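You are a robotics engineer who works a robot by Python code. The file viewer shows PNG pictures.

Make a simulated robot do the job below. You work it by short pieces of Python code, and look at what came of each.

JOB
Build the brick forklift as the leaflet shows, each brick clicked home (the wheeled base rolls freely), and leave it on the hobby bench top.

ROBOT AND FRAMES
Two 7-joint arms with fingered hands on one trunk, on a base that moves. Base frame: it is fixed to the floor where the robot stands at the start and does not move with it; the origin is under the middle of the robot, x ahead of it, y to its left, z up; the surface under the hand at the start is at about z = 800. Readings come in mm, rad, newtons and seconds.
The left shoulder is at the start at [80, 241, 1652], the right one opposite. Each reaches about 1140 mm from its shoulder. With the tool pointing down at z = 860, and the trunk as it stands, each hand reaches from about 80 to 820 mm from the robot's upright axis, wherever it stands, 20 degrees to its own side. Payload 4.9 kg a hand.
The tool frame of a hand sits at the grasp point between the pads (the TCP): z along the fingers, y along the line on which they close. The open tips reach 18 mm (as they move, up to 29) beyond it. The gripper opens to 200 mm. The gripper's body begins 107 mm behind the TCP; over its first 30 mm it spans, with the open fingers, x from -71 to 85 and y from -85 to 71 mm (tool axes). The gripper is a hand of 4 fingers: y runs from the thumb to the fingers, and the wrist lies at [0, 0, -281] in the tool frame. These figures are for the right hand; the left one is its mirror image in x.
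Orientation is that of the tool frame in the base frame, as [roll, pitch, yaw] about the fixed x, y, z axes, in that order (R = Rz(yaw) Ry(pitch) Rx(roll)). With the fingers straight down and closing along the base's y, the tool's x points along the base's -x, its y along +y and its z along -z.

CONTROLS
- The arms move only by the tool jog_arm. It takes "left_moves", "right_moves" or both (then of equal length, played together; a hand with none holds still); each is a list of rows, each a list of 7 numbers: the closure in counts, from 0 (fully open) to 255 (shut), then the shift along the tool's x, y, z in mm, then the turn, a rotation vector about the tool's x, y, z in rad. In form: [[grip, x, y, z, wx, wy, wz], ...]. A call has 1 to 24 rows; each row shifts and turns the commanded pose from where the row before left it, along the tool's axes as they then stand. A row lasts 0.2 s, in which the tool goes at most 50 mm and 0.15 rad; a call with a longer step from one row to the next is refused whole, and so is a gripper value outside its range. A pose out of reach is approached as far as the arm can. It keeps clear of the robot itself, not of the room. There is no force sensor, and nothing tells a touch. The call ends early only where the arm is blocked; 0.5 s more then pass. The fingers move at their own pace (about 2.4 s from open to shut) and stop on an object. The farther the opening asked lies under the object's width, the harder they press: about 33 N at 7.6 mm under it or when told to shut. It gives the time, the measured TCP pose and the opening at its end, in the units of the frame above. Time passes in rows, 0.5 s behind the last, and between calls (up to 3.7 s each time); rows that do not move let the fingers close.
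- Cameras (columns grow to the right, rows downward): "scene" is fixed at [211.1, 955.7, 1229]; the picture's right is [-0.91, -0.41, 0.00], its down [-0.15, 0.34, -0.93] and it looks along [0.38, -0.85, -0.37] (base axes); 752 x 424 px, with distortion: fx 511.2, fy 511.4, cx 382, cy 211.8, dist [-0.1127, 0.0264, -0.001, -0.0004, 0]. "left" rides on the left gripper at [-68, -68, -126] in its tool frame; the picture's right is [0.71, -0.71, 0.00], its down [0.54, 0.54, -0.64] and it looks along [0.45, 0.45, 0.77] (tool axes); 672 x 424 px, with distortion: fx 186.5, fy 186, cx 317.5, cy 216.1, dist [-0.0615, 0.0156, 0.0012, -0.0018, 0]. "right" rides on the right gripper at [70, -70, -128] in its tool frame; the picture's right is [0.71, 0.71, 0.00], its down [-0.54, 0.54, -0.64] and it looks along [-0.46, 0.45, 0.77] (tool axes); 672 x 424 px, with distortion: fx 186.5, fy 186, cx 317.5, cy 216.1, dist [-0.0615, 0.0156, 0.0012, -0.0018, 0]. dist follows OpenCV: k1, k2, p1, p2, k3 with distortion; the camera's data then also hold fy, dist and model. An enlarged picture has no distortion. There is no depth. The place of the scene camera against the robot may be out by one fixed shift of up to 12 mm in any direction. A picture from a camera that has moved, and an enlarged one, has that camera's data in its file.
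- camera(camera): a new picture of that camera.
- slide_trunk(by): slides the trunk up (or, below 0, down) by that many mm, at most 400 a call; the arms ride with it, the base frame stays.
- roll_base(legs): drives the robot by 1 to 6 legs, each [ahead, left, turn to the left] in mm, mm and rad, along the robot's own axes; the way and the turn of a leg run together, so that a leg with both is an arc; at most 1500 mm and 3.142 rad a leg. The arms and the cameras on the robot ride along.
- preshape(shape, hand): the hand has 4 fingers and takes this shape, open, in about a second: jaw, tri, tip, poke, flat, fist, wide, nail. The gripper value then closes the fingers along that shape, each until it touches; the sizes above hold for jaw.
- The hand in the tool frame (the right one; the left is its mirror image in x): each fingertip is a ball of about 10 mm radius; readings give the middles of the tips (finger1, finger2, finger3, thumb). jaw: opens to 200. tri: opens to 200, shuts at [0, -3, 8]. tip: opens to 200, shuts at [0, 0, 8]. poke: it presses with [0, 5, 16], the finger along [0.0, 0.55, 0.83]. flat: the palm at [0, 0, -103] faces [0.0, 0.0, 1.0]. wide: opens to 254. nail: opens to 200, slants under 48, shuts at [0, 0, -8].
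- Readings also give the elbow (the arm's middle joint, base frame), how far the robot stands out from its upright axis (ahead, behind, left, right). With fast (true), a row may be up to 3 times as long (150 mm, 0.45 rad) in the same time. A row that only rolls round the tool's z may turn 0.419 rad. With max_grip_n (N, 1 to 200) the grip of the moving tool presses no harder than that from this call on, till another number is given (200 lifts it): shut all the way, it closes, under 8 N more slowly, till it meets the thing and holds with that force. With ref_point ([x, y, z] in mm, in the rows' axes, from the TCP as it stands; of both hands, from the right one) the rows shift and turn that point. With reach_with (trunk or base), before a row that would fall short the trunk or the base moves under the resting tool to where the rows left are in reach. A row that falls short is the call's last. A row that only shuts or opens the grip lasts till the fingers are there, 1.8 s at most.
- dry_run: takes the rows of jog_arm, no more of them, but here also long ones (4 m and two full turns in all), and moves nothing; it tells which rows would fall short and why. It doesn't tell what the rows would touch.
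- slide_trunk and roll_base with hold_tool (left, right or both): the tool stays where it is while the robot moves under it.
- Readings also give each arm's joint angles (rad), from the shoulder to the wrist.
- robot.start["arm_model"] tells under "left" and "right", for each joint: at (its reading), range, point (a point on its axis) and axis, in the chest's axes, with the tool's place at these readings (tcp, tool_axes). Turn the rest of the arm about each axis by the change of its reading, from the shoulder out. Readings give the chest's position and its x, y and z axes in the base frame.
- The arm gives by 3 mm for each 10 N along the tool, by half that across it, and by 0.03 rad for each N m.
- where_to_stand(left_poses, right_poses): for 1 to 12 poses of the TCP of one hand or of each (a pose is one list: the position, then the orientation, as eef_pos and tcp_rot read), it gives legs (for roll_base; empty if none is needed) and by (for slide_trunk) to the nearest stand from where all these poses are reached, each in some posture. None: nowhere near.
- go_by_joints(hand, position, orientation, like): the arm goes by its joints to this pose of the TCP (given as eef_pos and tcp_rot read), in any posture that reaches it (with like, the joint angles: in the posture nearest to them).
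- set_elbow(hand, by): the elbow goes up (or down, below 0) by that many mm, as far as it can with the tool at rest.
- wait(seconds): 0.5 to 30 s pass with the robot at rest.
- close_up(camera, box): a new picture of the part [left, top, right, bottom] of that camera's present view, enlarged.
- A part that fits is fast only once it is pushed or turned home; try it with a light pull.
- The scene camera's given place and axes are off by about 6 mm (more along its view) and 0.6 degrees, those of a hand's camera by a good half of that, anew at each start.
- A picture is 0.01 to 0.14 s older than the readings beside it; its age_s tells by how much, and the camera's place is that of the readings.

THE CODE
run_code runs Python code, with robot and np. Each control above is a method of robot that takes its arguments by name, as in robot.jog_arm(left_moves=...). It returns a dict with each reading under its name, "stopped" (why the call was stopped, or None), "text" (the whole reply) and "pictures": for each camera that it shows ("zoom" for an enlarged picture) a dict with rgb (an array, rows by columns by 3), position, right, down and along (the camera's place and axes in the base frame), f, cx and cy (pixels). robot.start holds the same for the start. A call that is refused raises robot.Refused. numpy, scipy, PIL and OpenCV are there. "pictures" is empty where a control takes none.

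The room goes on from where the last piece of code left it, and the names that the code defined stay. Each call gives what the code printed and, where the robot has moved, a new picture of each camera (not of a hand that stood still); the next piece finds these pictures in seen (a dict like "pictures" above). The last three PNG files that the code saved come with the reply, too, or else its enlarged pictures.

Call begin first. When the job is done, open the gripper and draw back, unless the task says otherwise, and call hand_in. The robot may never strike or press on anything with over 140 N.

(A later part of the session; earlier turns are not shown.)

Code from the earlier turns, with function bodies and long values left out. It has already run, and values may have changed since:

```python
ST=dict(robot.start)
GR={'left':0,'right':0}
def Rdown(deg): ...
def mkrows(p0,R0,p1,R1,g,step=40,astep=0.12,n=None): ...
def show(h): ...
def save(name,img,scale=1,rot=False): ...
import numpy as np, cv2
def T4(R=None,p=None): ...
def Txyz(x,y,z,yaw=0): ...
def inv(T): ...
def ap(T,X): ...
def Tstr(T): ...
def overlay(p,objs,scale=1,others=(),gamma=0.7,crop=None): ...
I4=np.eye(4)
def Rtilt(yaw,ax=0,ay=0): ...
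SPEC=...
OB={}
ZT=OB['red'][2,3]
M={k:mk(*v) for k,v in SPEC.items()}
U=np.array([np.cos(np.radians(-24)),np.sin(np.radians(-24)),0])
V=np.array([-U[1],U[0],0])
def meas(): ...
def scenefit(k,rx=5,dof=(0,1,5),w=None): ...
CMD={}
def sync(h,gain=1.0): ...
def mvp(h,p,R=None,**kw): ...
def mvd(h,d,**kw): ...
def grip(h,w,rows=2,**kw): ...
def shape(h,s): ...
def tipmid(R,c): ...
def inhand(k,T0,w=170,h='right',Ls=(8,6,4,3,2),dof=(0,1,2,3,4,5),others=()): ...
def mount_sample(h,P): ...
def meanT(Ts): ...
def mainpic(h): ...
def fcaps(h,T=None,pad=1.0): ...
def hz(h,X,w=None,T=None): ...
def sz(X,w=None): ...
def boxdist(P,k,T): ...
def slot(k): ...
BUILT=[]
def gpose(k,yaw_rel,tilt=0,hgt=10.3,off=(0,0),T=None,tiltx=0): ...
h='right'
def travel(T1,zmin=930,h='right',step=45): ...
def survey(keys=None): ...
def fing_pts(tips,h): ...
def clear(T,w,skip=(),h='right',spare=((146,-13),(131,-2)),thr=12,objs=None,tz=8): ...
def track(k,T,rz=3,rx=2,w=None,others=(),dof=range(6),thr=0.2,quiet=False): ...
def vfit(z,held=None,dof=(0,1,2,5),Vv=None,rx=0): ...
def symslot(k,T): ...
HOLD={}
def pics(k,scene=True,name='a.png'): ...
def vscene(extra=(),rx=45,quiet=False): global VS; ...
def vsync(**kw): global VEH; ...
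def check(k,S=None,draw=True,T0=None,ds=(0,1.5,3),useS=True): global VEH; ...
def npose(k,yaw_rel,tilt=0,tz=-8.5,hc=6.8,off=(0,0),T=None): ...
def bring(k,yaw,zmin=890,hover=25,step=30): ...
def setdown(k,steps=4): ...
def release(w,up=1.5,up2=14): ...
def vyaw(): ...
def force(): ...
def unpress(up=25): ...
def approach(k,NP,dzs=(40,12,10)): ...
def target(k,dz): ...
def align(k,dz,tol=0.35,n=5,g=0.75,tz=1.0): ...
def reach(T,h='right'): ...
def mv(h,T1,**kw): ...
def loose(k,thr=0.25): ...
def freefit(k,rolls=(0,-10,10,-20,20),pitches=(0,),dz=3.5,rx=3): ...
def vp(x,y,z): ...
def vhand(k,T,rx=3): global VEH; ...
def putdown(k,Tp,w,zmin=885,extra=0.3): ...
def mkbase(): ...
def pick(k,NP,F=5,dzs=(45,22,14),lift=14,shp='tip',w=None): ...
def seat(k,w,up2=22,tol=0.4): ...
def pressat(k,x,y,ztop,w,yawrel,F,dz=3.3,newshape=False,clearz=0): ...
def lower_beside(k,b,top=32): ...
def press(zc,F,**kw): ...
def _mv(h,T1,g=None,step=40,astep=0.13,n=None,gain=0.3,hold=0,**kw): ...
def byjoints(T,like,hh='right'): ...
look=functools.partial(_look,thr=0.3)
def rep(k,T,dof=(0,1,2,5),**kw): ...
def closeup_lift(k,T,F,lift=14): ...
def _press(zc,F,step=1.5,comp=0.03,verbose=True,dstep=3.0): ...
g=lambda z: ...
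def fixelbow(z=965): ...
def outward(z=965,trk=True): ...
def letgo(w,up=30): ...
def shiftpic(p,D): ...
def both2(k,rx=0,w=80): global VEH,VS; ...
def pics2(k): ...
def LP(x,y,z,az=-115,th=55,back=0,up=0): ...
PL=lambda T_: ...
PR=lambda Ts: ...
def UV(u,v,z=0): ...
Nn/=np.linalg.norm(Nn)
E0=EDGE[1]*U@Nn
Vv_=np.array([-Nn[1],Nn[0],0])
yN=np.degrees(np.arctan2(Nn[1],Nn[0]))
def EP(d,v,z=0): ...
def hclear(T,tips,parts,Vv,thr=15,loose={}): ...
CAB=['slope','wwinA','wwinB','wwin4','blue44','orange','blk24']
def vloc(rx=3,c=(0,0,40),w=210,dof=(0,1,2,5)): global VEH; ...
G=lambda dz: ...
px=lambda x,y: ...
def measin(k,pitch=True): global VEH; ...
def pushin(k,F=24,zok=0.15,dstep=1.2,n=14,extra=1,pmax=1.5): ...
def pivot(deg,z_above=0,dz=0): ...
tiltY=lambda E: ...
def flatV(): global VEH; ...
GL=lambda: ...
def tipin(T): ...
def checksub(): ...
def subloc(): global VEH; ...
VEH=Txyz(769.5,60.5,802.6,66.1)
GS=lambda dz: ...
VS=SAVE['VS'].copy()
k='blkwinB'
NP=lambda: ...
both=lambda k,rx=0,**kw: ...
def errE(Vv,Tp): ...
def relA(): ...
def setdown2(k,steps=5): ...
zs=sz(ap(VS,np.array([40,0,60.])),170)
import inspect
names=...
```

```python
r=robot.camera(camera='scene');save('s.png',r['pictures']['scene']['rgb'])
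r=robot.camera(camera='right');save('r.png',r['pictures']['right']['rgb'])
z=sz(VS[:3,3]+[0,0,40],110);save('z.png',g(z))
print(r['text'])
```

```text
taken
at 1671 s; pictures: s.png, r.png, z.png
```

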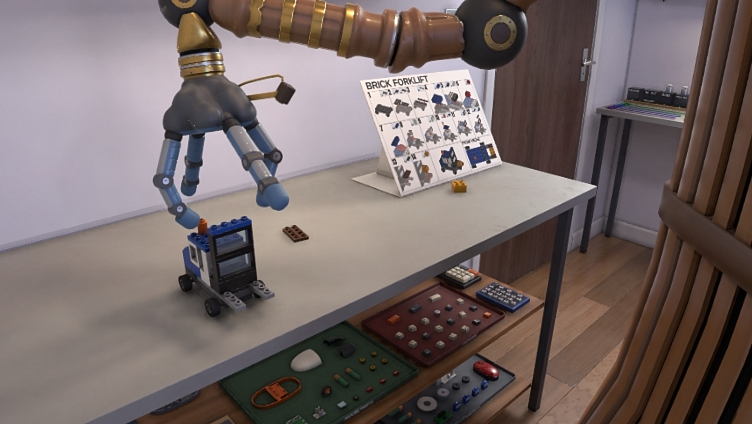

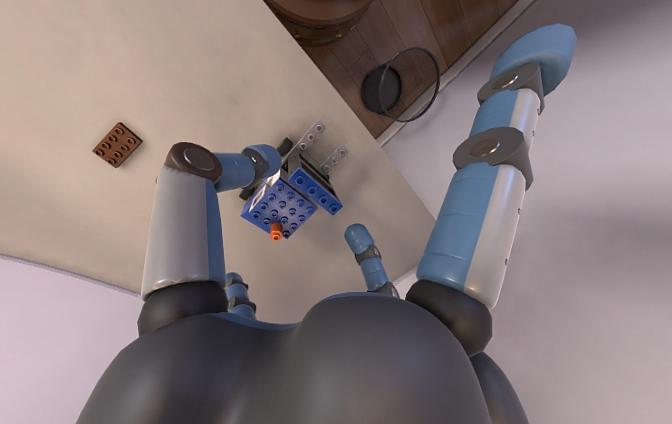

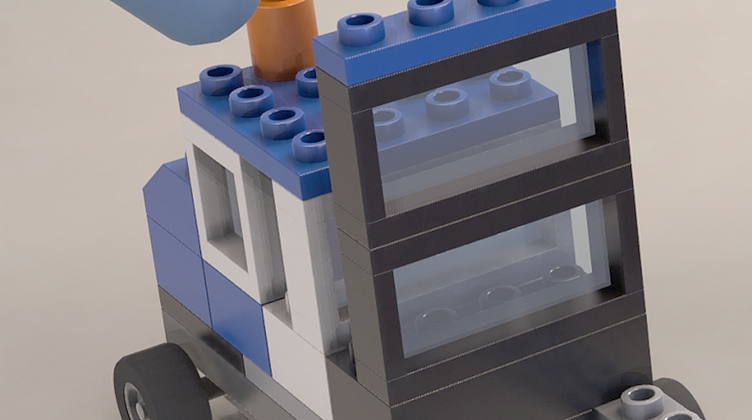

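```python
r=robot.close_up(camera='scene',box=[385,140,505,200]);save('leaf.png',r['pictures']['zoom']['rgb'])
import glob,os;print(sorted(glob.glob('*.png'))[:80],os.getcwd())
print(ST['text'] if 'text' in ST else ST)
```

```text
['a.png', 'b.png', 'bad.png', 'c.png', 'leaf.png', 'r.png', 's.png', 'z.png'] /workdir/runs/start0
time: 0.0
left_eef_pos: [703.0, 268.7, 1125.3]
left_tcp_rot: [-3.141, -0.002, -3.141]
left_opening: 199.7
left_shape: jaw
left_fingertips: [[-109.6, 0.6, 7.0], [0.2, 110.0, 8.5], [110.0, -0.3, 8.1], [0.1, -110.0, 8.1]]
left_joint angles: [-0.098, 0.449, 0.195, 1.58, -0.093, -2.016, 1.452]
left_elbow: [308.8, 225.5, 1268.3]
right_eef_pos: [560.5, -172.8, 1020.4]
right_tcp_rot: [-3.141, -0.002, -3.14]
right_opening: 199.8
right_shape: jaw
right_fingertips: [[109.2, 0.5, 8.0], [0.2, 109.3, 8.2], [-108.6, -0.3, 8.1], [-0.5, -110.0, 7.8]]
right_joint angles: [-0.304, 0.082, 0.173, 1.819, -0.016, -1.897, -1.443]
right_elbow: [154.5, -225.5, 1209.9]
trunk travel left (down, up): [-670.0, 170.0]
robot x, y, heading: [0.9, -0.8, 0.001]
stands out: [824.0, 300.0, 390.0, 339.0]
chest position: [7.0, 0.3, 1651.9]
chest axes: [[1.0, 0.0, -0.0039], [0.0, 1.0, -0.0002], [0.0039, 0.0002, 1.0]]
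at 1671 s; pictures: leaf.png
```

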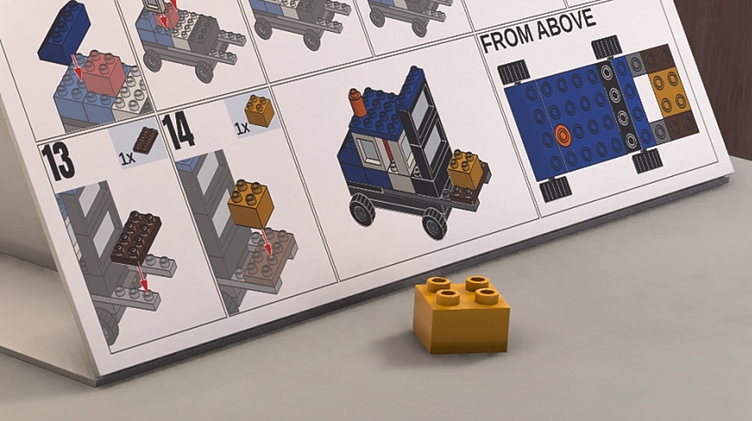

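```python
r=robot.close_up(camera='scene',box=[462,140,504,176]);save('a.png',r['pictures']['zoom']['rgb'],1.5)
r=robot.close_up(camera='scene',box=[432,145,472,182]);save('b.png',r['pictures']['zoom']['rgb'],1.5)
r=robot.close_up(camera='scene',box=[385,155,440,198]);save('c.png',r['pictures']['zoom']['rgb'],1.5)
for k in BUILT+['brown','yellow']: print(k,SPEC[k],Tstr(slot(k)))
```

```text
blk24p ('plate', 4, 2) [32.00 0.00 0.30] yaw 0.00 tiltY 0.00 tiltX 0.00
blk34 ('plate', 3, 4) [-40.00 0.00 0.30] yaw 0.00 tiltY 0.00 tiltX 0.00
grayB ('plate', 8, 1) [48.00 24.00 0.30] yaw 0.00 tiltY 0.00 tiltX 0.00
grayA ('plate', 8, 1) [48.00 -24.00 0.30] yaw 0.00 tiltY 0.00 tiltX 0.00
blueA ('brick', 4, 2) [-16.00 0.00 6.70] yaw 90.00 tiltY 0.00 tiltX 0.00
blueB ('brick', 4, 2) [-48.00 0.00 6.70] yaw 90.00 tiltY 0.00 tiltX 0.00
wht24 ('brick', 4, 2) [16.00 0.00 6.70] yaw 90.00 tiltY 0.00 tiltX 0.00
blk24 ('brick', 4, 2) [48.00 0.00 6.70] yaw 90.00 tiltY 0.00 tiltX 0.00
red ('brick', 2, 2) [-16.00 0.00 25.90] yaw 0.00 tiltY 0.00 tiltX 0.00
slope ('slope', 2, 4) [-48.00 0.00 25.90] yaw 0.00 tiltY 0.00 tiltX 0.00
wwinA ('window', 2, 1) [-16.00 -24.00 25.90] yaw 0.00 tiltY 0.00 tiltX 0.00
wwinB ('window', 2, 1) [-16.00 24.00 25.90] yaw 0.00 tiltY 0.00 tiltX 0.00
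wwin4 ('window', 4, 1) [24.00 0.00 25.90] yaw 90.00 tiltY 0.00 tiltX 0.00
blue44 ('plate', 4, 4) [0.00 0.00 64.30] yaw 0.00 tiltY 0.00 tiltX 0.00
orange ('round', 1, 1) [-24.00 -8.00 70.70] yaw 0.00 tiltY 0.00 tiltX 0.00
blkwinA ('window', 4, 1) [56.00 0.00 25.90] yaw 90.00 tiltY 0.00 tiltX 0.00
blkwinB ('window', 4, 1) [56.00 0.00 64.30] yaw 90.00 tiltY 0.00 tiltX 0.00
brown ('plate', 4, 2) [96.00 0.00 6.70] yaw 90.00 tiltY 0.00 tiltX 0.00
yellow ('brick', 2, 2) [96.00 0.00 13.10] yaw 0.00 tiltY 0.00 tiltX 0.00
at 1671 s; pictures: a.png, b.png, c.png
```

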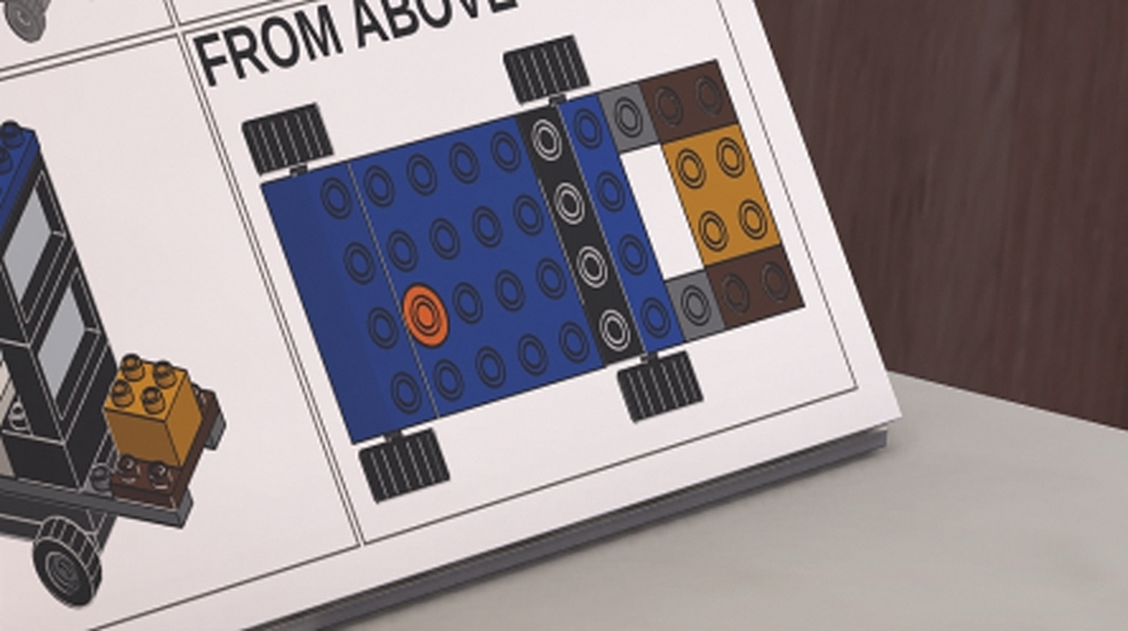

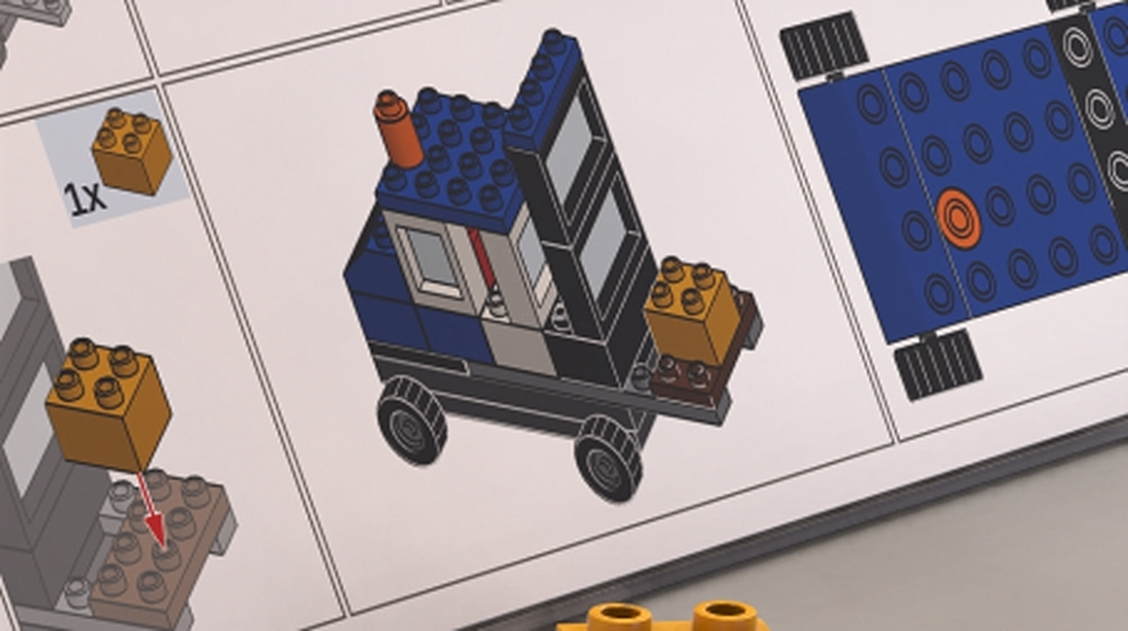

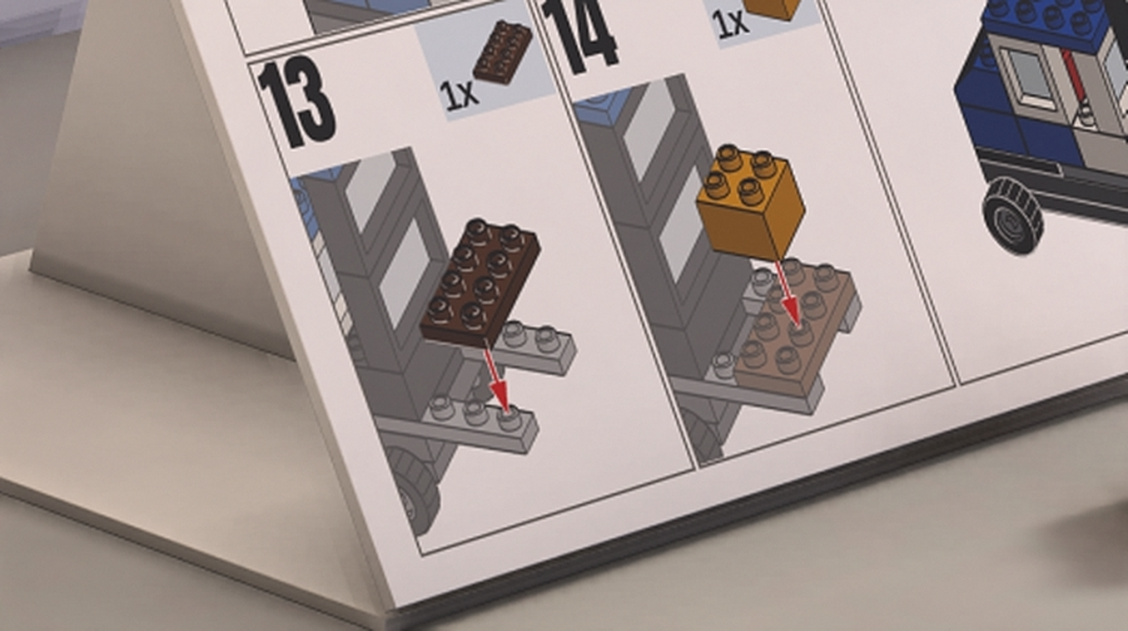

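```python
show(h);print(ST['right_fingertips'],ST['right_shape'],yN,OB['yellow'][:3,3]@U,OB['yellow'][:3,3]@V,OB['brown'][:3,3]@U,OB['brown'][:3,3]@V, VEH[:3,3]@Nn-E0,VEH[:3,3]@Vv_)
MAST=CAB+['blkwinA','blkwinB']
def tipsW(w,sp): return [[sp[0],0,sp[1]],[0,w/2+10,8],[-sp[0],0,sp[1]],[0,-w/2-10,8]]
for nm,zc,w in (('brown',6.7+3.3+3.0,64),('yellow',13.1+3.3+12.5,32)):
  for xo in (96,102):
    for tau in (30,34,38,42,46,50,56):
        R=Rtilt(vyaw()-180,0,-tau);T=T4(R,vp(xo,0,zc)-8*R[:,2]);res={}
        for sp in ((146,-13),(130,-2),(121,3)):
            c=hclear(T,tipsW(w,sp),MAST,VEH,thr=40);kk=min(c,key=c.get);res[sp[0]]=(kk,c[kk])
        print(nm,xo,tau,res)
```

```text
right [681.  439.5 969.7] [  0.03  11.4  -22.49] open 90.9 q [-0.09  0.28 -0.04  1.49  0.18 -1.88 -0.57] t 1671.3
[[145.7, 0.0, -13.0], [-0.1, 55.1, 8.1], [-144.2, 0.2, -10.7], [-0.1, -55.5, 7.2]] tip -22.63374326267855 576.5138876766769 6.9399956025728144 614.9394035155909 467.94516954501216 158.85067286175297 671.6747241863228
brown 96 30 {146: ('s-:orange', -0.3), 130: ('s-:orange', -6.1), 121: ('s-:blue44', -7.3)}
brown 96 34 {146: ('s-:orange', 7.8), 130: ('s-:orange', -0.7), 121: ('s-:blue44', -0.3)}
brown 96 38 {146: ('s-:blkwinB', 14.9), 130: ('s-:blkwinB', 6.1), 121: ('s-:blkwinB', 1.4)}
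brown 96 42 {146: ('s-:blkwinB', 16.3), 130: ('s-:blkwinB', 6.4), 121: ('s-:blkwinB', 0.8)}
brown 96 46 {146: ('s-:blkwinB', 18.5), 130: ('s-:blkwinB', 6.7), 121: ('s-:blkwinB', 0.4)}
brown 96 50 {146: ('s-:blkwinB', 19.6), 130: ('s-:blkwinB', 6.0), 121: ('s-:blkwinB', -1.0)}
brown 96 56 {146: ('s-:blkwinB', 22.3), 130: ('s-:blkwinB', 6.2), 121: ('s-:blkwinB', -2.4)}
brown 102 30 {146: ('s-:orange', -0.0), 130: ('s-:orange', -0.1), 121: ('s-:blue44', -7.3)}
brown 102 34 {146: ('s-:orange', 9.6), 130: ('s-:blkwinB', 3.7), 121: ('s-:blkwinB', -0.7)}
brown 102 38 {146: ('s-:blkwinB', 13.2), 130: ('s-:blkwinB', 3.4), 121: ('s-:blkwinB', -1.9)}
brown 102 42 {146: ('s-:blkwinB', 15.1), 130: ('s-:blkwinB', 4.0), 121: ('s-:blkwinB', -2.1)}
brown 102 46 {146: ('s-:blkwinB', 16.6), 130: ('s-:blkwinB', 3.4), 121: ('s-:blkwinB', -3.1)}
brown 102 50 {146: ('s-:blkwinB', 18.0), 130: ('s-:blkwinB', 3.1), 121: ('s-:blkwinB', -4.6)}
brown 102 56 {146: ('s-:blkwinB', 22.2), 130: ('s-:blkwinB', 5.0), 121: ('s-:blkwinB', -4.3)}
yellow 96 30 {146: ('s-:orange', 15.6), 130: ('s-:orange', -0.8), 121: ('s-:orange', -0.8)}
yellow 96 34 {146: ('f:blk24', 21.5), 130: ('s-:orange', 8.2), 121: ('s-:orange', 5.5)}
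yellow 96 38 {146: ('f:blk24', 21.5), 130: ('s-:orange', 17.3), 121: ('s-:orange', 13.3)}
yellow 96 42 {146: ('f:blk24', 21.5), 130: ('s-:blkwinB', 20.6), 121: ('s-:blkwinB', 14.3)}
yellow 96 46 {146: ('f:blk24', 21.5), 130: ('s-:blkwinB', 20.0), 121: ('s-:blkwinB', 12.9)}
yellow 96 50 {146: ('f:blk24', 21.5), 130: ('s+:bench', 17.9), 121: ('s+:bench', 8.2)}
yellow 96 56 {146: ('f:blk24', 21.5), 130: ('s+:bench', 7.6), 121: ('s+:bench', -1.6)}
yellow 102 30 {146: ('s-:orange', 15.7), 130: ('s-:orange', 3.0), 121: ('s-:orange', 5.2)}
yellow 102 34 {146: ('s-:orange', 24.6), 130: ('s-:orange', 12.0), 121: ('s-:orange', 11.1)}
yellow 102 38 {146: ('f:blk24', 27.5), 130: ('s-:blkwinB', 17.6), 121: ('s-:blkwinB', 11.5)}
yellow 102 42 {146: ('f:blk24', 27.5), 130: ('s-:blkwinB', 17.0), 121: ('s-:blkwinB', 10.1)}
yellow 102 46 {146: ('f:blk24', 27.5), 130: ('s-:blkwinB', 16.7), 121: ('s-:blkwinB', 9.1)}
yellow 102 50 {146: ('f:blk24', 27.5), 130: ('s-:blkwinB', 17.3), 121: ('s-:blkwinB', 8.8)}
yellow 102 56 {146: ('f:blk24', 27.5), 130: ('s+:bench', 13.6), 121: ('s+:bench', 4.4)}
at 1671 s; pictures: none, as the robot has not moved
```

```python
mvd(h,[0,0,45],step=15)
T1=T4(Rdown(-60),[600,200,1010]);mv(h,T1,step=40,astep=0.12);show(h)
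shape(h,'jaw');grip(h,56,rows=3,max_grip_n=200);print(ST['right_fingertips'])
def dry(T1,T0=None,n=None,gw=None):
    T0=CMD[h] if T0 is None else T0
    r=robot.dry_run(right_moves=mkrows(T0[:3,3],T0[:3,:3],T1[:3,3],T1[:3,:3],GR[h],n=n or 6));return r['text'][:400]
NP=lambda:gpose('yellow',0,0,12.5)
print(Tstr(NP()),dry(T4(None,[0,0,60])@NP()))
tj=[[38,0,8],[0,38,8],[-38,0,8],[0,-38,8]]
P=np.vstack([ap(NP(),np.array([c for c,r in f])) for f in fing_pts(tj,h)]);print('leaflet clearance',(np.abs(P@U-631-(P[:,2]-808)*0.585)*0.863).min()-13)
```

```text
right [ 597.7  201.4 1009.5] [  0.26   0.11 -59.79] open 91.0 q [ 0.07 -0.16  0.11  2.12  0.02 -1.95 -0.27] t 1674.7
grip 56 -> 55.1 [-0.5, 36.4, 7.9] [0.1, -38.6, 8.9]
[[37.3, -0.3, 8.0], [-0.5, 36.4, 7.9], [-36.9, 0.1, 7.6], [0.1, -38.6, 8.9]]
[529.49 -228.15 823.06] yaw 120.22 tiltY 0.00 tiltX 180.00 every row is in reach
right fingertips at the last pose, as now bent (base frame): [[512.0, -197.0, 874.0], [563.0, -210.0, 874.0], [549.0, -260.0, 874.0], [498.0, -248.0, 874.0]]
leaflet clearance 10.981923118577086
at 1679 s; pictures: scene, right
```

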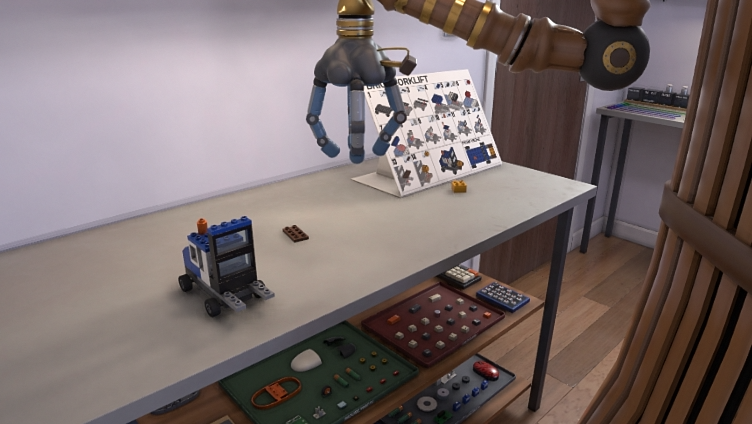

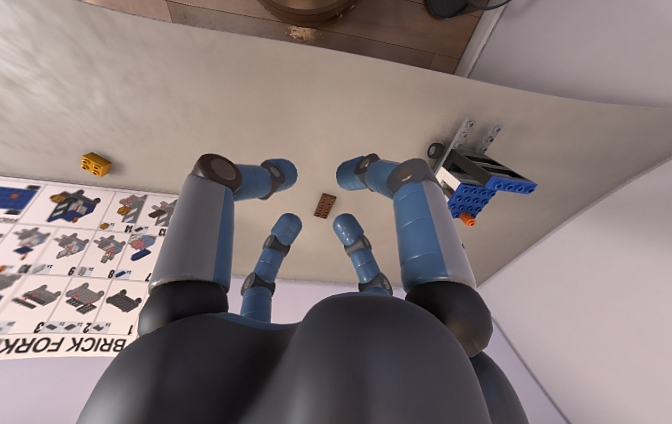

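```python
grip(h,46,rows=2)
Tm=T4(None,[-25*Nn[0],-25*Nn[1],90])@NP();mv(h,Tm,step=40,astep=0.12);show(h)
mv(h,T4(None,[0,0,45])@NP(),step=15);
z,T=look('yellow',dof=(0,1,2,5),rx=9);OB['yellow']=T;save('a.png',overlay(z,[(M['yellow'],T)]));show(h)
```

```text
grip 46 -> 46.4 [0.2, 31.7, 8.1] [-0.2, -32.6, 8.1]
right [ 507.  -217.6  911.8] [  0.38   0.11 -59.79] open 46.5 q [ 0.29 -0.12  0.95  1.78  0.1  -1.71 -1.32] t 1683.7
yellow [530.52 -227.96 802.67] yaw -59.77 tiltY 0.00 tiltX 0.00 | tool [0.38 1.01 -65.29] yaw 0.03 tiltY -0.02 tiltX 0.03 0.47
right [ 529.5 -228.1  867.7] [ -0.09   0.06 -59.85] open 46.5 q [ 0.29 -0.03  0.98  1.62  0.02 -1.61 -1.37] t 1685.1
at 1685 s; pictures: scene, right, a.png
```

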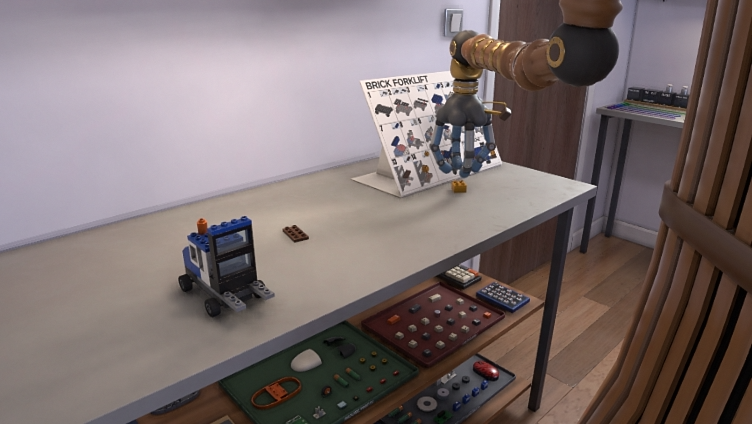

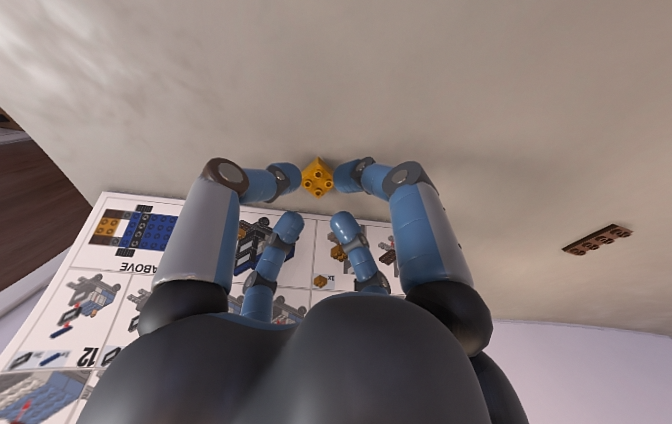

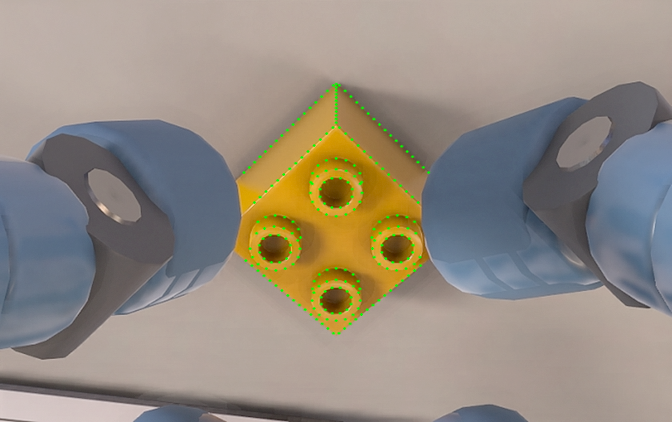

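```python
NP=lambda:gpose('yellow',0,0,13)
mv(h,T4(None,[0,0,18])@NP(),step=8,gain=0);z,T=look('yellow',dof=(0,1,2,5),rx=2);OB['yellow']=T
mv(h,NP(),step=4,gain=0);z,T=rep('yellow',T)
closeup_lift('yellow',T,5,lift=20)
z,T=track('yellow',CMD[h]@HOLD['T']);save('a.png',overlay(z,[(M['yellow'],T)]))
```

```text
yellow [530.72 -227.11 803.60] yaw -59.94 tiltY 0.00 tiltX 0.00 | tool [-0.63 0.60 -38.06] yaw -0.18 tiltY 0.00 tiltX 0.00 0.46
824.6 in tool [-0.37 -0.84 -21.18] yaw -0.05 tiltY 0.00 tiltX 0.00 [0.2, 31.7, 8.1] [-0.2, -32.6, 8.1] 46.5
grip 0 -> 28.1 [0.2, 23.3, 8.4] [0.1, -22.2, 7.7]
t1689.4 z824.6 yellow in tool [0.20 0.23 -20.67] yaw 0.01 tiltY 0.13 tiltX -0.11 0.41 28.1
t1690.7 z844.6 yellow in tool [0.16 0.22 -20.60] yaw -0.07 tiltY 0.12 tiltX -0.16 0.41 28.1
[[23.4, -0.2, 7.6], [0.2, 23.3, 8.4], [-24.1, 0.3, 8.1], [0.1, -22.2, 7.7]]
t1690.7 z844.6 yellow in tool [0.17 0.22 -20.60] yaw -0.07 tiltY 0.12 tiltX -0.15 0.41 28.1
at 1691 s; pictures: scene, right, a.png
```

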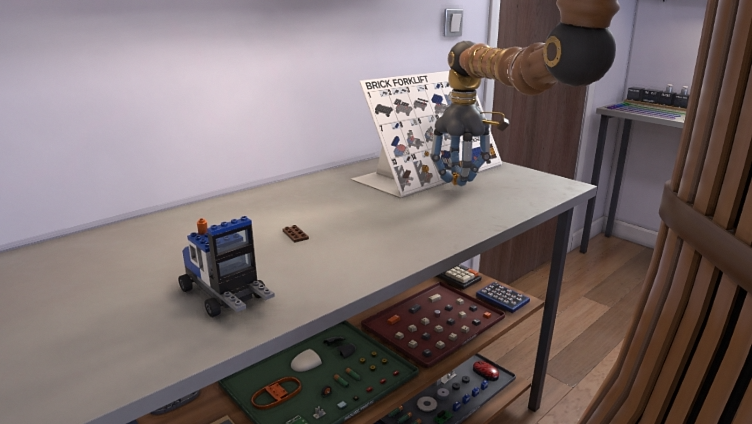

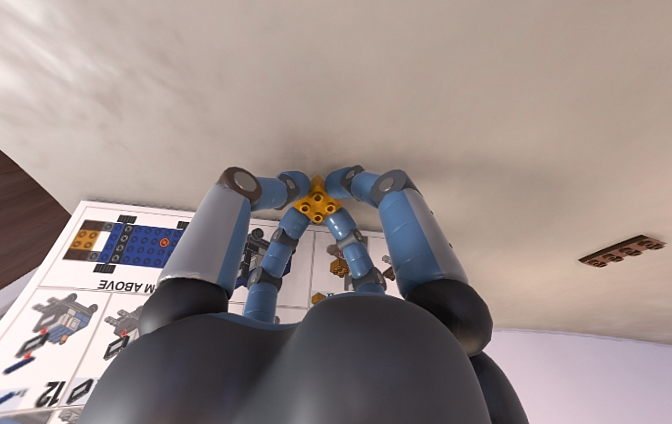

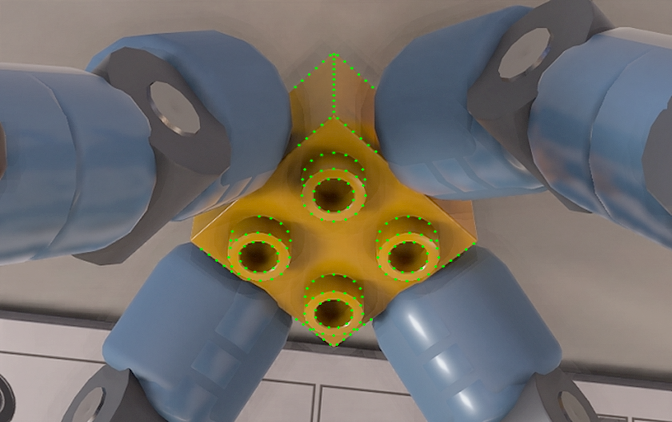

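```python
mvd(h,-60*Nn+[0,0,35],step=15)
for d in (45,52,60,68,76):
  for nm,zc,w,xo,tau in (('brown',25.6,64,-6,43),('yellow',12.5,32,0,40)):
        R=Rtilt(yN,0,-tau);T=T4(R,EP(d-xo,490,ZT+zc)-8*R[:,2]);res={}
        for sp in ((146,-13),(130,-2),(116,5)):
            c=hclear(T,tipsW(w+(12 if sp[0]==146 else 0),sp),MAST+['grayA','grayB'],VEH,thr=60);c={a:b for a,b in c.items() if a not in('f:bench','t:bench')};kk=min(c,key=c.get);res[sp[0]]=(kk,c[kk])
        print(d,nm,res)
R=Rtilt(yN,0,-43)
print(dry(T4(R,EP(60,490,ZT+30)),n=12))
print(dry(T4(R,vp(90,0,18)),n=12))
```

```text
45 brown {146: ('s+:bench', 59.6), 130: ('s+:bench', 40.4), 116: ('s+:bench', 25.4)}
Traceback (most recent call last):
  File "code217", line 7, in <module>
    c=hclear(T,tipsW(w+(12 if sp[0]==146 else 0),sp),MAST+['grayA','grayB'],VEH,thr=60);c={a:b for a,b in c.items() if a not in('f:bench','t:bench')};kk=min(c,key=c.get);res[sp[0]]=(kk,c[kk])
                                                                                                                                                         ~~~^^^^^^^^^^^^^
ValueError: min() iterable argument is empty
at 1692 s; pictures: scene, right
```

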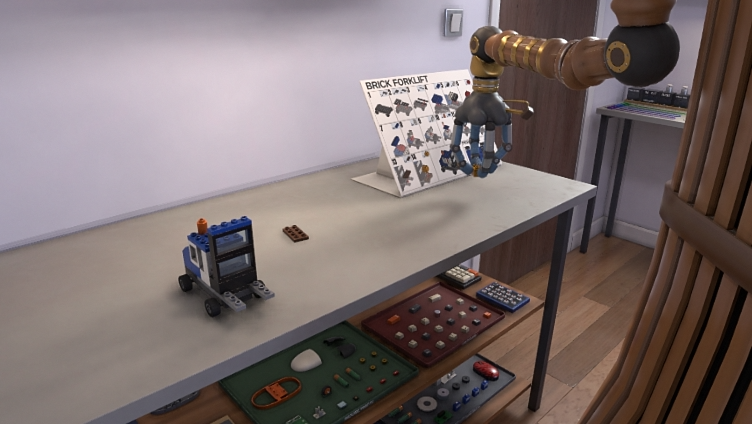

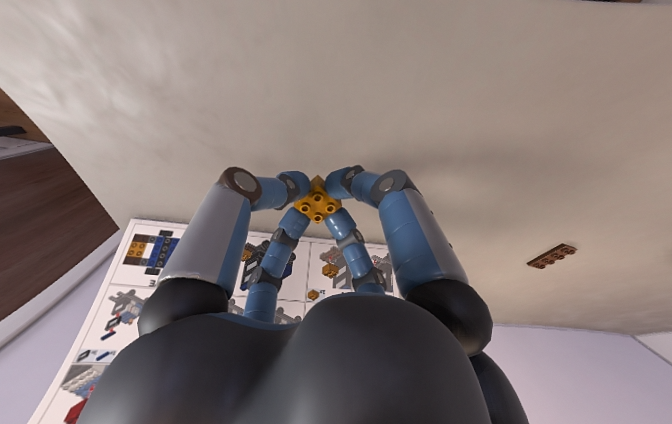

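```python
for d in (52,):
  for nm,zc,w,xo,tau in (('brown',25.6,64,-6,43),('yellow',12.5,32,0,40)):
        R=Rtilt(yN,0,-tau);T=T4(R,EP(d-xo,490,ZT+zc)-8*R[:,2]);res={}
        for sp in ((146,-13),(130,-2),(116,5)):
            c=hclear(T,tipsW(w+(12 if sp[0]==146 else 0),sp),MAST+['grayA','grayB'],VEH,thr=90);c={a:b for a,b in c.items() if a not in('f:bench','t:bench')};kk=min(c,key=c.get);res[sp[0]]=(kk,c[kk])
        print(d,nm,res)
p=EP(52,490,802.6);Tp=Txyz(p[0],p[1],p[2],yN);print(p)
putdown('yellow',Tp,46,zmin=880)
mvd(h,[0,0,22],step=8,gain=0.3);z,T=look('yellow',dof=(0,1,2,5),rx=2);OB['yellow']=T;show(h)
R=Rtilt(yN,0,-43)
print(dry(T4(R,EP(60,490,ZT+30)),n=12))
print(dry(T4(R,vp(90,0,18)),n=12))
```

```text
52 brown {146: ('s+:bench', 52.6), 130: ('s+:bench', 33.4), 116: ('s+:bench', 18.4)}
52 yellow {146: ('s+:bench', 62.8), 130: ('s+:bench', 43.5), 116: ('s+:bench', 28.3)}
[562.53 296.34 802.6 ]
t1697.2 z841.1 yellow in tool [0.49 0.10 -20.37] yaw 0.34 tiltY -0.74 tiltX 0.36 0.46 28.7
t1698.8 z822.7 yellow in tool [0.69 0.03 -20.24] yaw -0.61 tiltY -0.30 tiltX 0.32 0.46 28.7
grip 46 -> 45.9 [0.2, 32.1, 8.2] [0.3, -33.1, 7.8]
yellow [563.13 295.96 803.31] yaw -23.40 tiltY 0.00 tiltX 0.00 | tool [1.44 0.40 -53.19] yaw -0.60 tiltY -0.54 tiltX 0.32 0.46
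right [561.9 295.1 855.9] [ -0.26   0.4  -22.61] open 45.9 q [-0.06 -0.19 -0.02  1.76  0.   -1.58 -0.67] t 1702.2
every row is in reach
right fingertips at the last pose, as now bent (base frame): [[553.0, 301.0, 804.0], [587.0, 321.0, 826.0], [597.0, 282.0, 849.0], [562.0, 261.0, 826.0]]
every row is in reach
right fingertips at the last pose, as now bent (base frame): [[631.0, 464.0, 824.0], [665.0, 485.0, 846.0], [675.0, 446.0, 869.0], [640.0, 425.0, 846.0]]
at 1702 s; pictures: scene, right, 4092_zoom.png, 4095_zoom.png, 4100_zoom.png
```

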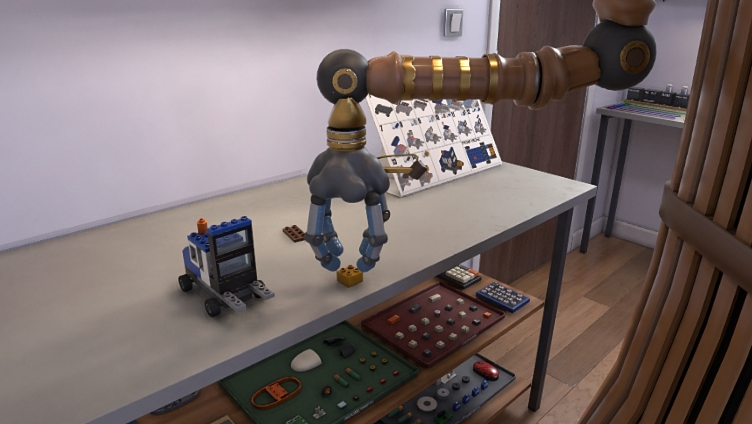

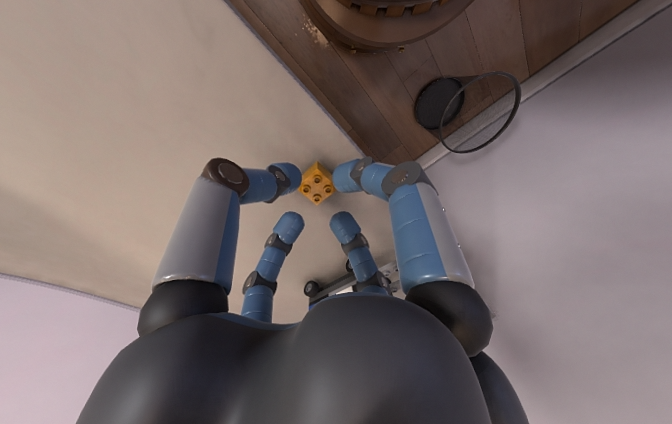

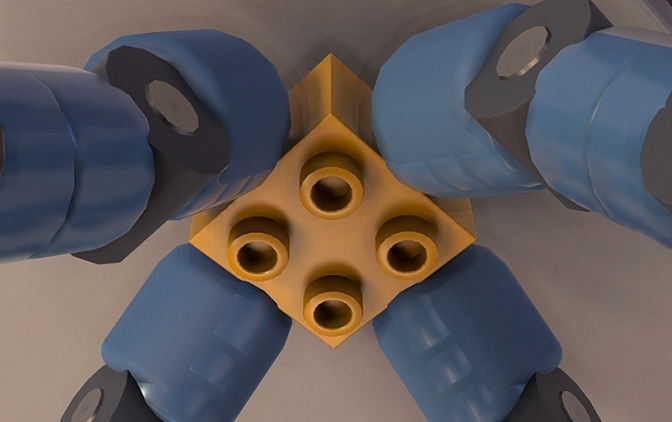

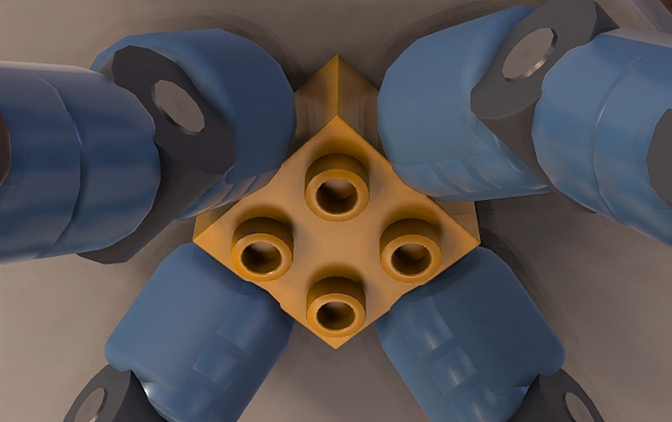

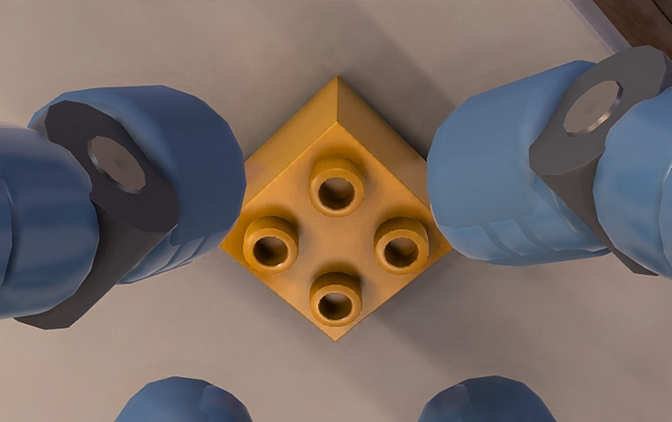

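```python
NP=lambda:gpose('yellow',0,0,12.6)
mv(h,T4(None,[0,0,15])@NP(),step=8,gain=0);z,T=look('yellow',dof=(0,1,2,5),rx=2);OB['yellow']=T
mv(h,NP(),step=4,gain=0);z,T=rep('yellow',T)
closeup_lift('yellow',T,5,lift=14)
p=EP(52,435,802.6);Tp=Txyz(p[0],p[1],p[2],yN);print(p)
putdown('yellow',Tp,46,zmin=835)
mvd(h,[0,0,14],step=8,gain=0.3);z,T=look('yellow',dof=(0,1,2,5),rx=2);OB['yellow']=T;show(h)
save('a.png',overlay(z,[(M['yellow'],T)]))
mvd(h,[0,0,90],step=25)
print(clear(npose('brown',0,0,-8,14.8),34,skip=('brown',),thr=40,tz=-8), reach(npose('brown',0,0,-8,14.8),h))
```

```text
yellow [561.96 296.65 802.22] yaw -22.99 tiltY 0.00 tiltX 0.00 | tool [-1.34 0.16 -36.69] yaw 0.41 tiltY 0.00 tiltX 0.00 0.5
822.8 in tool [1.30 -0.19 -20.59] yaw -0.14 tiltY 0.00 tiltX 0.00 [0.2, 32.1, 8.2] [0.3, -33.1, 7.8] 45.9
grip 0 -> 28.1 [-1.0, 24.8, 6.6] [0.1, -22.4, 7.8]
t1706.4 z822.8 yellow in tool [0.93 0.74 -19.92] yaw -0.20 tiltY 0.70 tiltX 0.20 0.46 28.1
t1707.7 z836.8 yellow in tool [0.91 0.69 -19.88] yaw -0.21 tiltY 0.72 tiltX 0.15 0.46 28.1
[[23.2, 0.0, 8.7], [-1.0, 24.8, 6.6], [-24.2, 0.0, 8.2], [0.1, -22.4, 7.8]]
[541.37 245.57 802.6 ]
t1708.6 z840.3 yellow in tool [0.93 0.73 -19.89] yaw -0.17 tiltY 0.66 tiltX 0.20 0.47 28.1
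t1710.3 z822.2 yellow in tool [0.85 0.64 -19.59] yaw -0.16 tiltY 0.79 tiltX 0.09 0.47 28.2
grip 46 -> 46.6 [0.0, 33.0, 7.8] [0.2, -32.2, 7.1]
yellow [540.91 245.85 801.78] yaw -22.61 tiltY 0.00 tiltX 0.00 | tool [0.33 0.95 -45.98] yaw -0.10 tiltY 0.73 tiltX 0.17 0.47
right [538.9 245.7 848.2] [ -0.15  -0.8  -22.55] open 46.6 q [-0.04 -0.29  0.04  1.83  0.   -1.54 -0.74] t 1713.4
{'s+:table': -1.6, 's-:table': -1.6} 745.2740714921337
at 1715 s; pictures: scene, right, a.png
```

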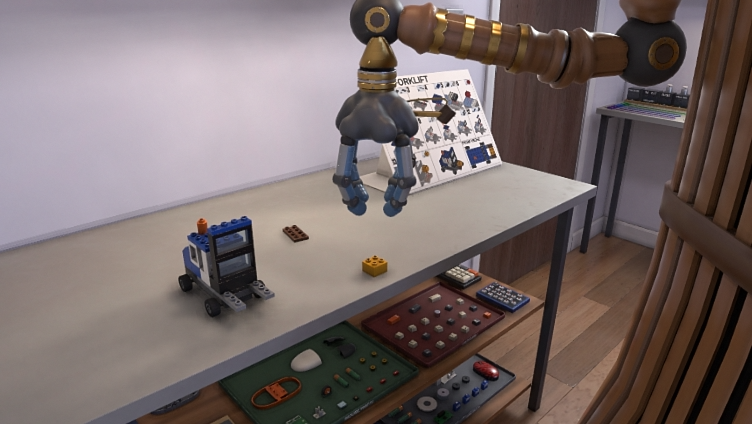

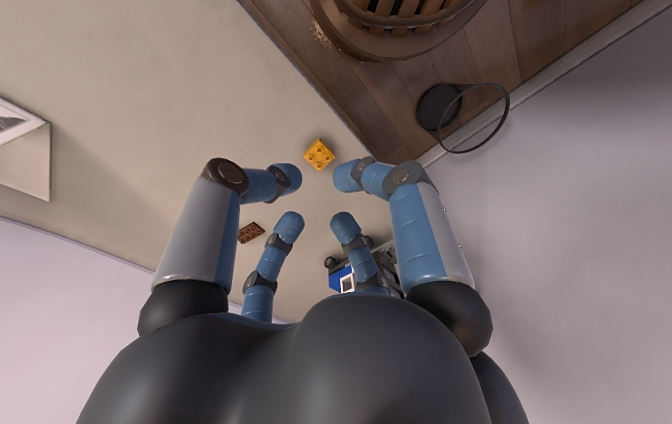

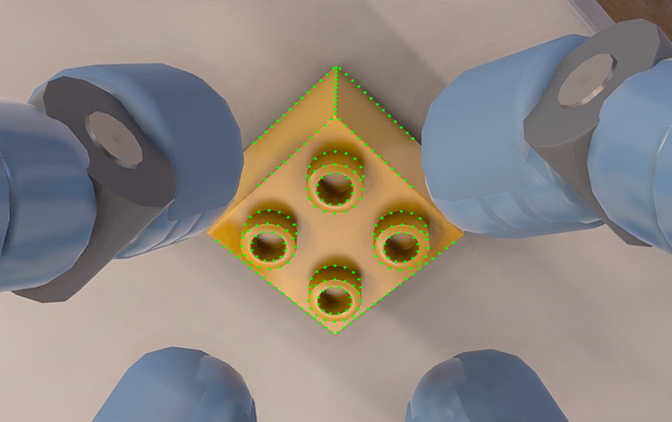

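```python
import linecache
ks=[k for k in linecache.cache if str(k).startswith('code')]
ks.sort(key=lambda s:int(''.join(c for c in s if c.isdigit()) or 0))
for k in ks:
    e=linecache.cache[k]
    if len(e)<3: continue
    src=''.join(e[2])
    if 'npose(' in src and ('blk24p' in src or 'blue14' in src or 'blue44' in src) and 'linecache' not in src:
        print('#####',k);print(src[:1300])
```

```text
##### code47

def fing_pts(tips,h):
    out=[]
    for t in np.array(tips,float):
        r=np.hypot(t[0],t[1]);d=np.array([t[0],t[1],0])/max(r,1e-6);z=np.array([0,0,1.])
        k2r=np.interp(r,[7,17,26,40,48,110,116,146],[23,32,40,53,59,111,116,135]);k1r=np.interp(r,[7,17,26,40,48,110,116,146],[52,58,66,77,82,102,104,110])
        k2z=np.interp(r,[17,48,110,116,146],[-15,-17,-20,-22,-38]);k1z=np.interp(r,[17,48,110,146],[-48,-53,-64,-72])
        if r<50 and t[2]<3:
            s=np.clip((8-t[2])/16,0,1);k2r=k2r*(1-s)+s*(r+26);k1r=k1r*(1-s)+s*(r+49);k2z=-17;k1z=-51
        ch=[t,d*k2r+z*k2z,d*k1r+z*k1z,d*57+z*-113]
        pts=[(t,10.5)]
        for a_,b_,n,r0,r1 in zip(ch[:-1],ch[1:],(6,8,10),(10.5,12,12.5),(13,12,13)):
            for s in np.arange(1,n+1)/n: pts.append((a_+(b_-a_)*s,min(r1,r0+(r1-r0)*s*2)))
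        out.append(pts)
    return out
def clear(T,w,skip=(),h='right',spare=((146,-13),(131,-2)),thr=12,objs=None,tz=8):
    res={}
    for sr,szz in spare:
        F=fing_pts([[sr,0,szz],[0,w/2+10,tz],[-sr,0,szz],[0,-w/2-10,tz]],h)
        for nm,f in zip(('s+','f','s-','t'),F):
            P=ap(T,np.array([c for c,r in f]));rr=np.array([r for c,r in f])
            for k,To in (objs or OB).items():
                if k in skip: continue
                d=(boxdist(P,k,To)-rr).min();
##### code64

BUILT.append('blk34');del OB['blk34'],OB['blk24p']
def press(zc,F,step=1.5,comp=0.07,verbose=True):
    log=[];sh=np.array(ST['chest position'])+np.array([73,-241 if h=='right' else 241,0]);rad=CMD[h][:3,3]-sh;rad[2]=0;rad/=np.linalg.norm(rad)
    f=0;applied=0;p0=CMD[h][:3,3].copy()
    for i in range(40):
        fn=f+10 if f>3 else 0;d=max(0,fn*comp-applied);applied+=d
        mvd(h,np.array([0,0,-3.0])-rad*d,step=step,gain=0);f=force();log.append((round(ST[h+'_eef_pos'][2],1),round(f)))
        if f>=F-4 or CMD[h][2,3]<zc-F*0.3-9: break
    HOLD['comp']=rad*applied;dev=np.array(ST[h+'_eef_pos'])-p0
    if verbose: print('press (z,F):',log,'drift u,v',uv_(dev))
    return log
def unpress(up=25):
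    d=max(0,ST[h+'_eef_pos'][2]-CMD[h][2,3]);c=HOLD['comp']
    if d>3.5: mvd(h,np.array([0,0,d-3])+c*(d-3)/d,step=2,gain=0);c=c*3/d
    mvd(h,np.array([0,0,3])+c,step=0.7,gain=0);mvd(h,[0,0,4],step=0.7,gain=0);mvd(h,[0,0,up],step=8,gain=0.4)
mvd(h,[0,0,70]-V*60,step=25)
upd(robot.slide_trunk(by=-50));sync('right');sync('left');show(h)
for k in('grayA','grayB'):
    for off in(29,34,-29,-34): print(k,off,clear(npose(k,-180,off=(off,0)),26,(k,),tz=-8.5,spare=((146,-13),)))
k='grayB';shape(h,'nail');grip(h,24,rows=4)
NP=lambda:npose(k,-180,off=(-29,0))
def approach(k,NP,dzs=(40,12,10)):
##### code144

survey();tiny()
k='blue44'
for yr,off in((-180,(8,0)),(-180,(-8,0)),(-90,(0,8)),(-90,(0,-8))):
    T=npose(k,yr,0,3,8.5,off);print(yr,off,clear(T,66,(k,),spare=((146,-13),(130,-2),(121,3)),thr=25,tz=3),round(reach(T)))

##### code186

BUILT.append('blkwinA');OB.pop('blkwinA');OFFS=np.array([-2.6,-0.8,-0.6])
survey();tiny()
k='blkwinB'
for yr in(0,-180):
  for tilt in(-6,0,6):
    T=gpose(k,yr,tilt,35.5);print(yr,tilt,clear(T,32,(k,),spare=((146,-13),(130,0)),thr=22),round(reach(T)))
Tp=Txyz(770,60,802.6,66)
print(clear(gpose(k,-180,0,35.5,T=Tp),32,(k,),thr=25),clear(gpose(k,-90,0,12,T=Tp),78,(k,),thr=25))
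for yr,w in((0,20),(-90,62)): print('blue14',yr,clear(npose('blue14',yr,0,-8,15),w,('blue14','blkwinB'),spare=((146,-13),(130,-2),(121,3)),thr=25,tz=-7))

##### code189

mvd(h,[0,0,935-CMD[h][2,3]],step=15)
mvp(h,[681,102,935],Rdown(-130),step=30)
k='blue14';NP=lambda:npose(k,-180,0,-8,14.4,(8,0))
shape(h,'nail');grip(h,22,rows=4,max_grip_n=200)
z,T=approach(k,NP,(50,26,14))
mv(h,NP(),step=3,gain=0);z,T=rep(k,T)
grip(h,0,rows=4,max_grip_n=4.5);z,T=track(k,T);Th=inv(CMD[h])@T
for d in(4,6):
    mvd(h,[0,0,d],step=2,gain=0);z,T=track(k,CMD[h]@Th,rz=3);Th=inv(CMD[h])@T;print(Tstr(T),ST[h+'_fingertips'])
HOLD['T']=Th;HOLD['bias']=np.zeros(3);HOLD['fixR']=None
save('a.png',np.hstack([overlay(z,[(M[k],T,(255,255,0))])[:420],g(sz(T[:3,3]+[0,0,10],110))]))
at 1715 s; pictures: none, as the robot has not moved
```

```python
k='brown';OB['yellow'][2,3]=802.6
NP=lambda:npose(k,0,0,-8,14.4,(-8,0))
mvp(h,[690,190,940],Rdown(-34),step=35)
shape(h,'nail');grip(h,36,rows=4,max_grip_n=200)
z,T=approach(k,NP,(50,26,14))
mv(h,NP(),step=3,gain=0);z,T=rep(k,T);print('F',force())
grip(h,0,rows=4,max_grip_n=4.5);z,T=track(k,T);Th=inv(CMD[h])@T
for d in(4,6):
    mvd(h,[0,0,d],step=2,gain=0);z,T=track(k,CMD[h]@Th,rz=3);Th=inv(CMD[h])@T;print(Tstr(T),ST[h+'_fingertips'])
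HOLD['T']=Th;HOLD['bias']=np.zeros(3);HOLD['fixR']=None
save('a.png',np.hstack([overlay(z,[(M[k],T,(255,255,0))])[:420],g(sz(T[:3,3]+[0,0,10],110))]))
```

```text
grip 36 -> 36.0 [0.6, 27.1, -7.5] [0.6, -28.1, -8.3]
right [745.7 182.9 858.3] [  0.02   0.11 -33.95] open 36.0 q [ 0.11  0.13  0.22  1.44 -0.02 -1.57 -0.88] t 1724.0
brown [750.66 177.89 802.60] yaw -33.98 tiltY 0.00 tiltX 0.00 | tool [6.67 -0.69 -56.22] yaw -0.08 tiltY -0.03 tiltX -0.01 0.43
brown [750.33 177.15 802.26] yaw -34.01 tiltY 0.00 tiltX 0.00 | tool [8.14 -0.80 -32.74] yaw -0.03 tiltY 0.00 tiltX 0.00 0.41
brown [750.36 177.56 802.38] yaw -34.07 tiltY 0.00 tiltX 0.00 | tool [7.80 0.36 -20.28] yaw -0.06 tiltY 0.00 tiltX 0.00 0.41
808.8 in tool [7.98 -0.38 -6.22] yaw -0.04 tiltY 0.00 tiltX 0.00 [0.6, 27.1, -7.5] [0.6, -28.1, -8.3] 36.0
F -1.608866135831401
grip 0 -> 18.7 [-0.4, 19.5, -8.2] [-0.3, -18.7, -8.1]
t1729.1 z808.8 brown in tool [8.10 -0.11 -6.04] yaw -0.26 tiltY -0.11 tiltX 0.17 0.41 18.7
t1729.9 z812.8 brown in tool [8.26 0.01 -6.34] yaw -0.32 tiltY -0.05 tiltX 0.30 0.41 18.7
[750.58 177.42 806.44] yaw -34.39 tiltY -0.05 tiltX 0.30 [[132.3, 0.0, -3.4], [-0.4, 19.5, -8.2], [-124.7, 1.1, 2.4], [-0.3, -18.7, -8.1]]
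t1730.7 z818.8 brown in tool [8.11 -0.11 -6.14] yaw -0.27 tiltY 0.04 tiltX 0.23 0.41 18.7
[750.40 177.41 812.64] yaw -34.34 tiltY 0.04 tiltX 0.23 [[132.3, 0.0, -3.4], [-0.4, 19.5, -8.2], [-124.7, 1.1, 2.4], [-0.3, -18.7, -8.1]]
at 1731 s; pictures: scene, right, a.png
```

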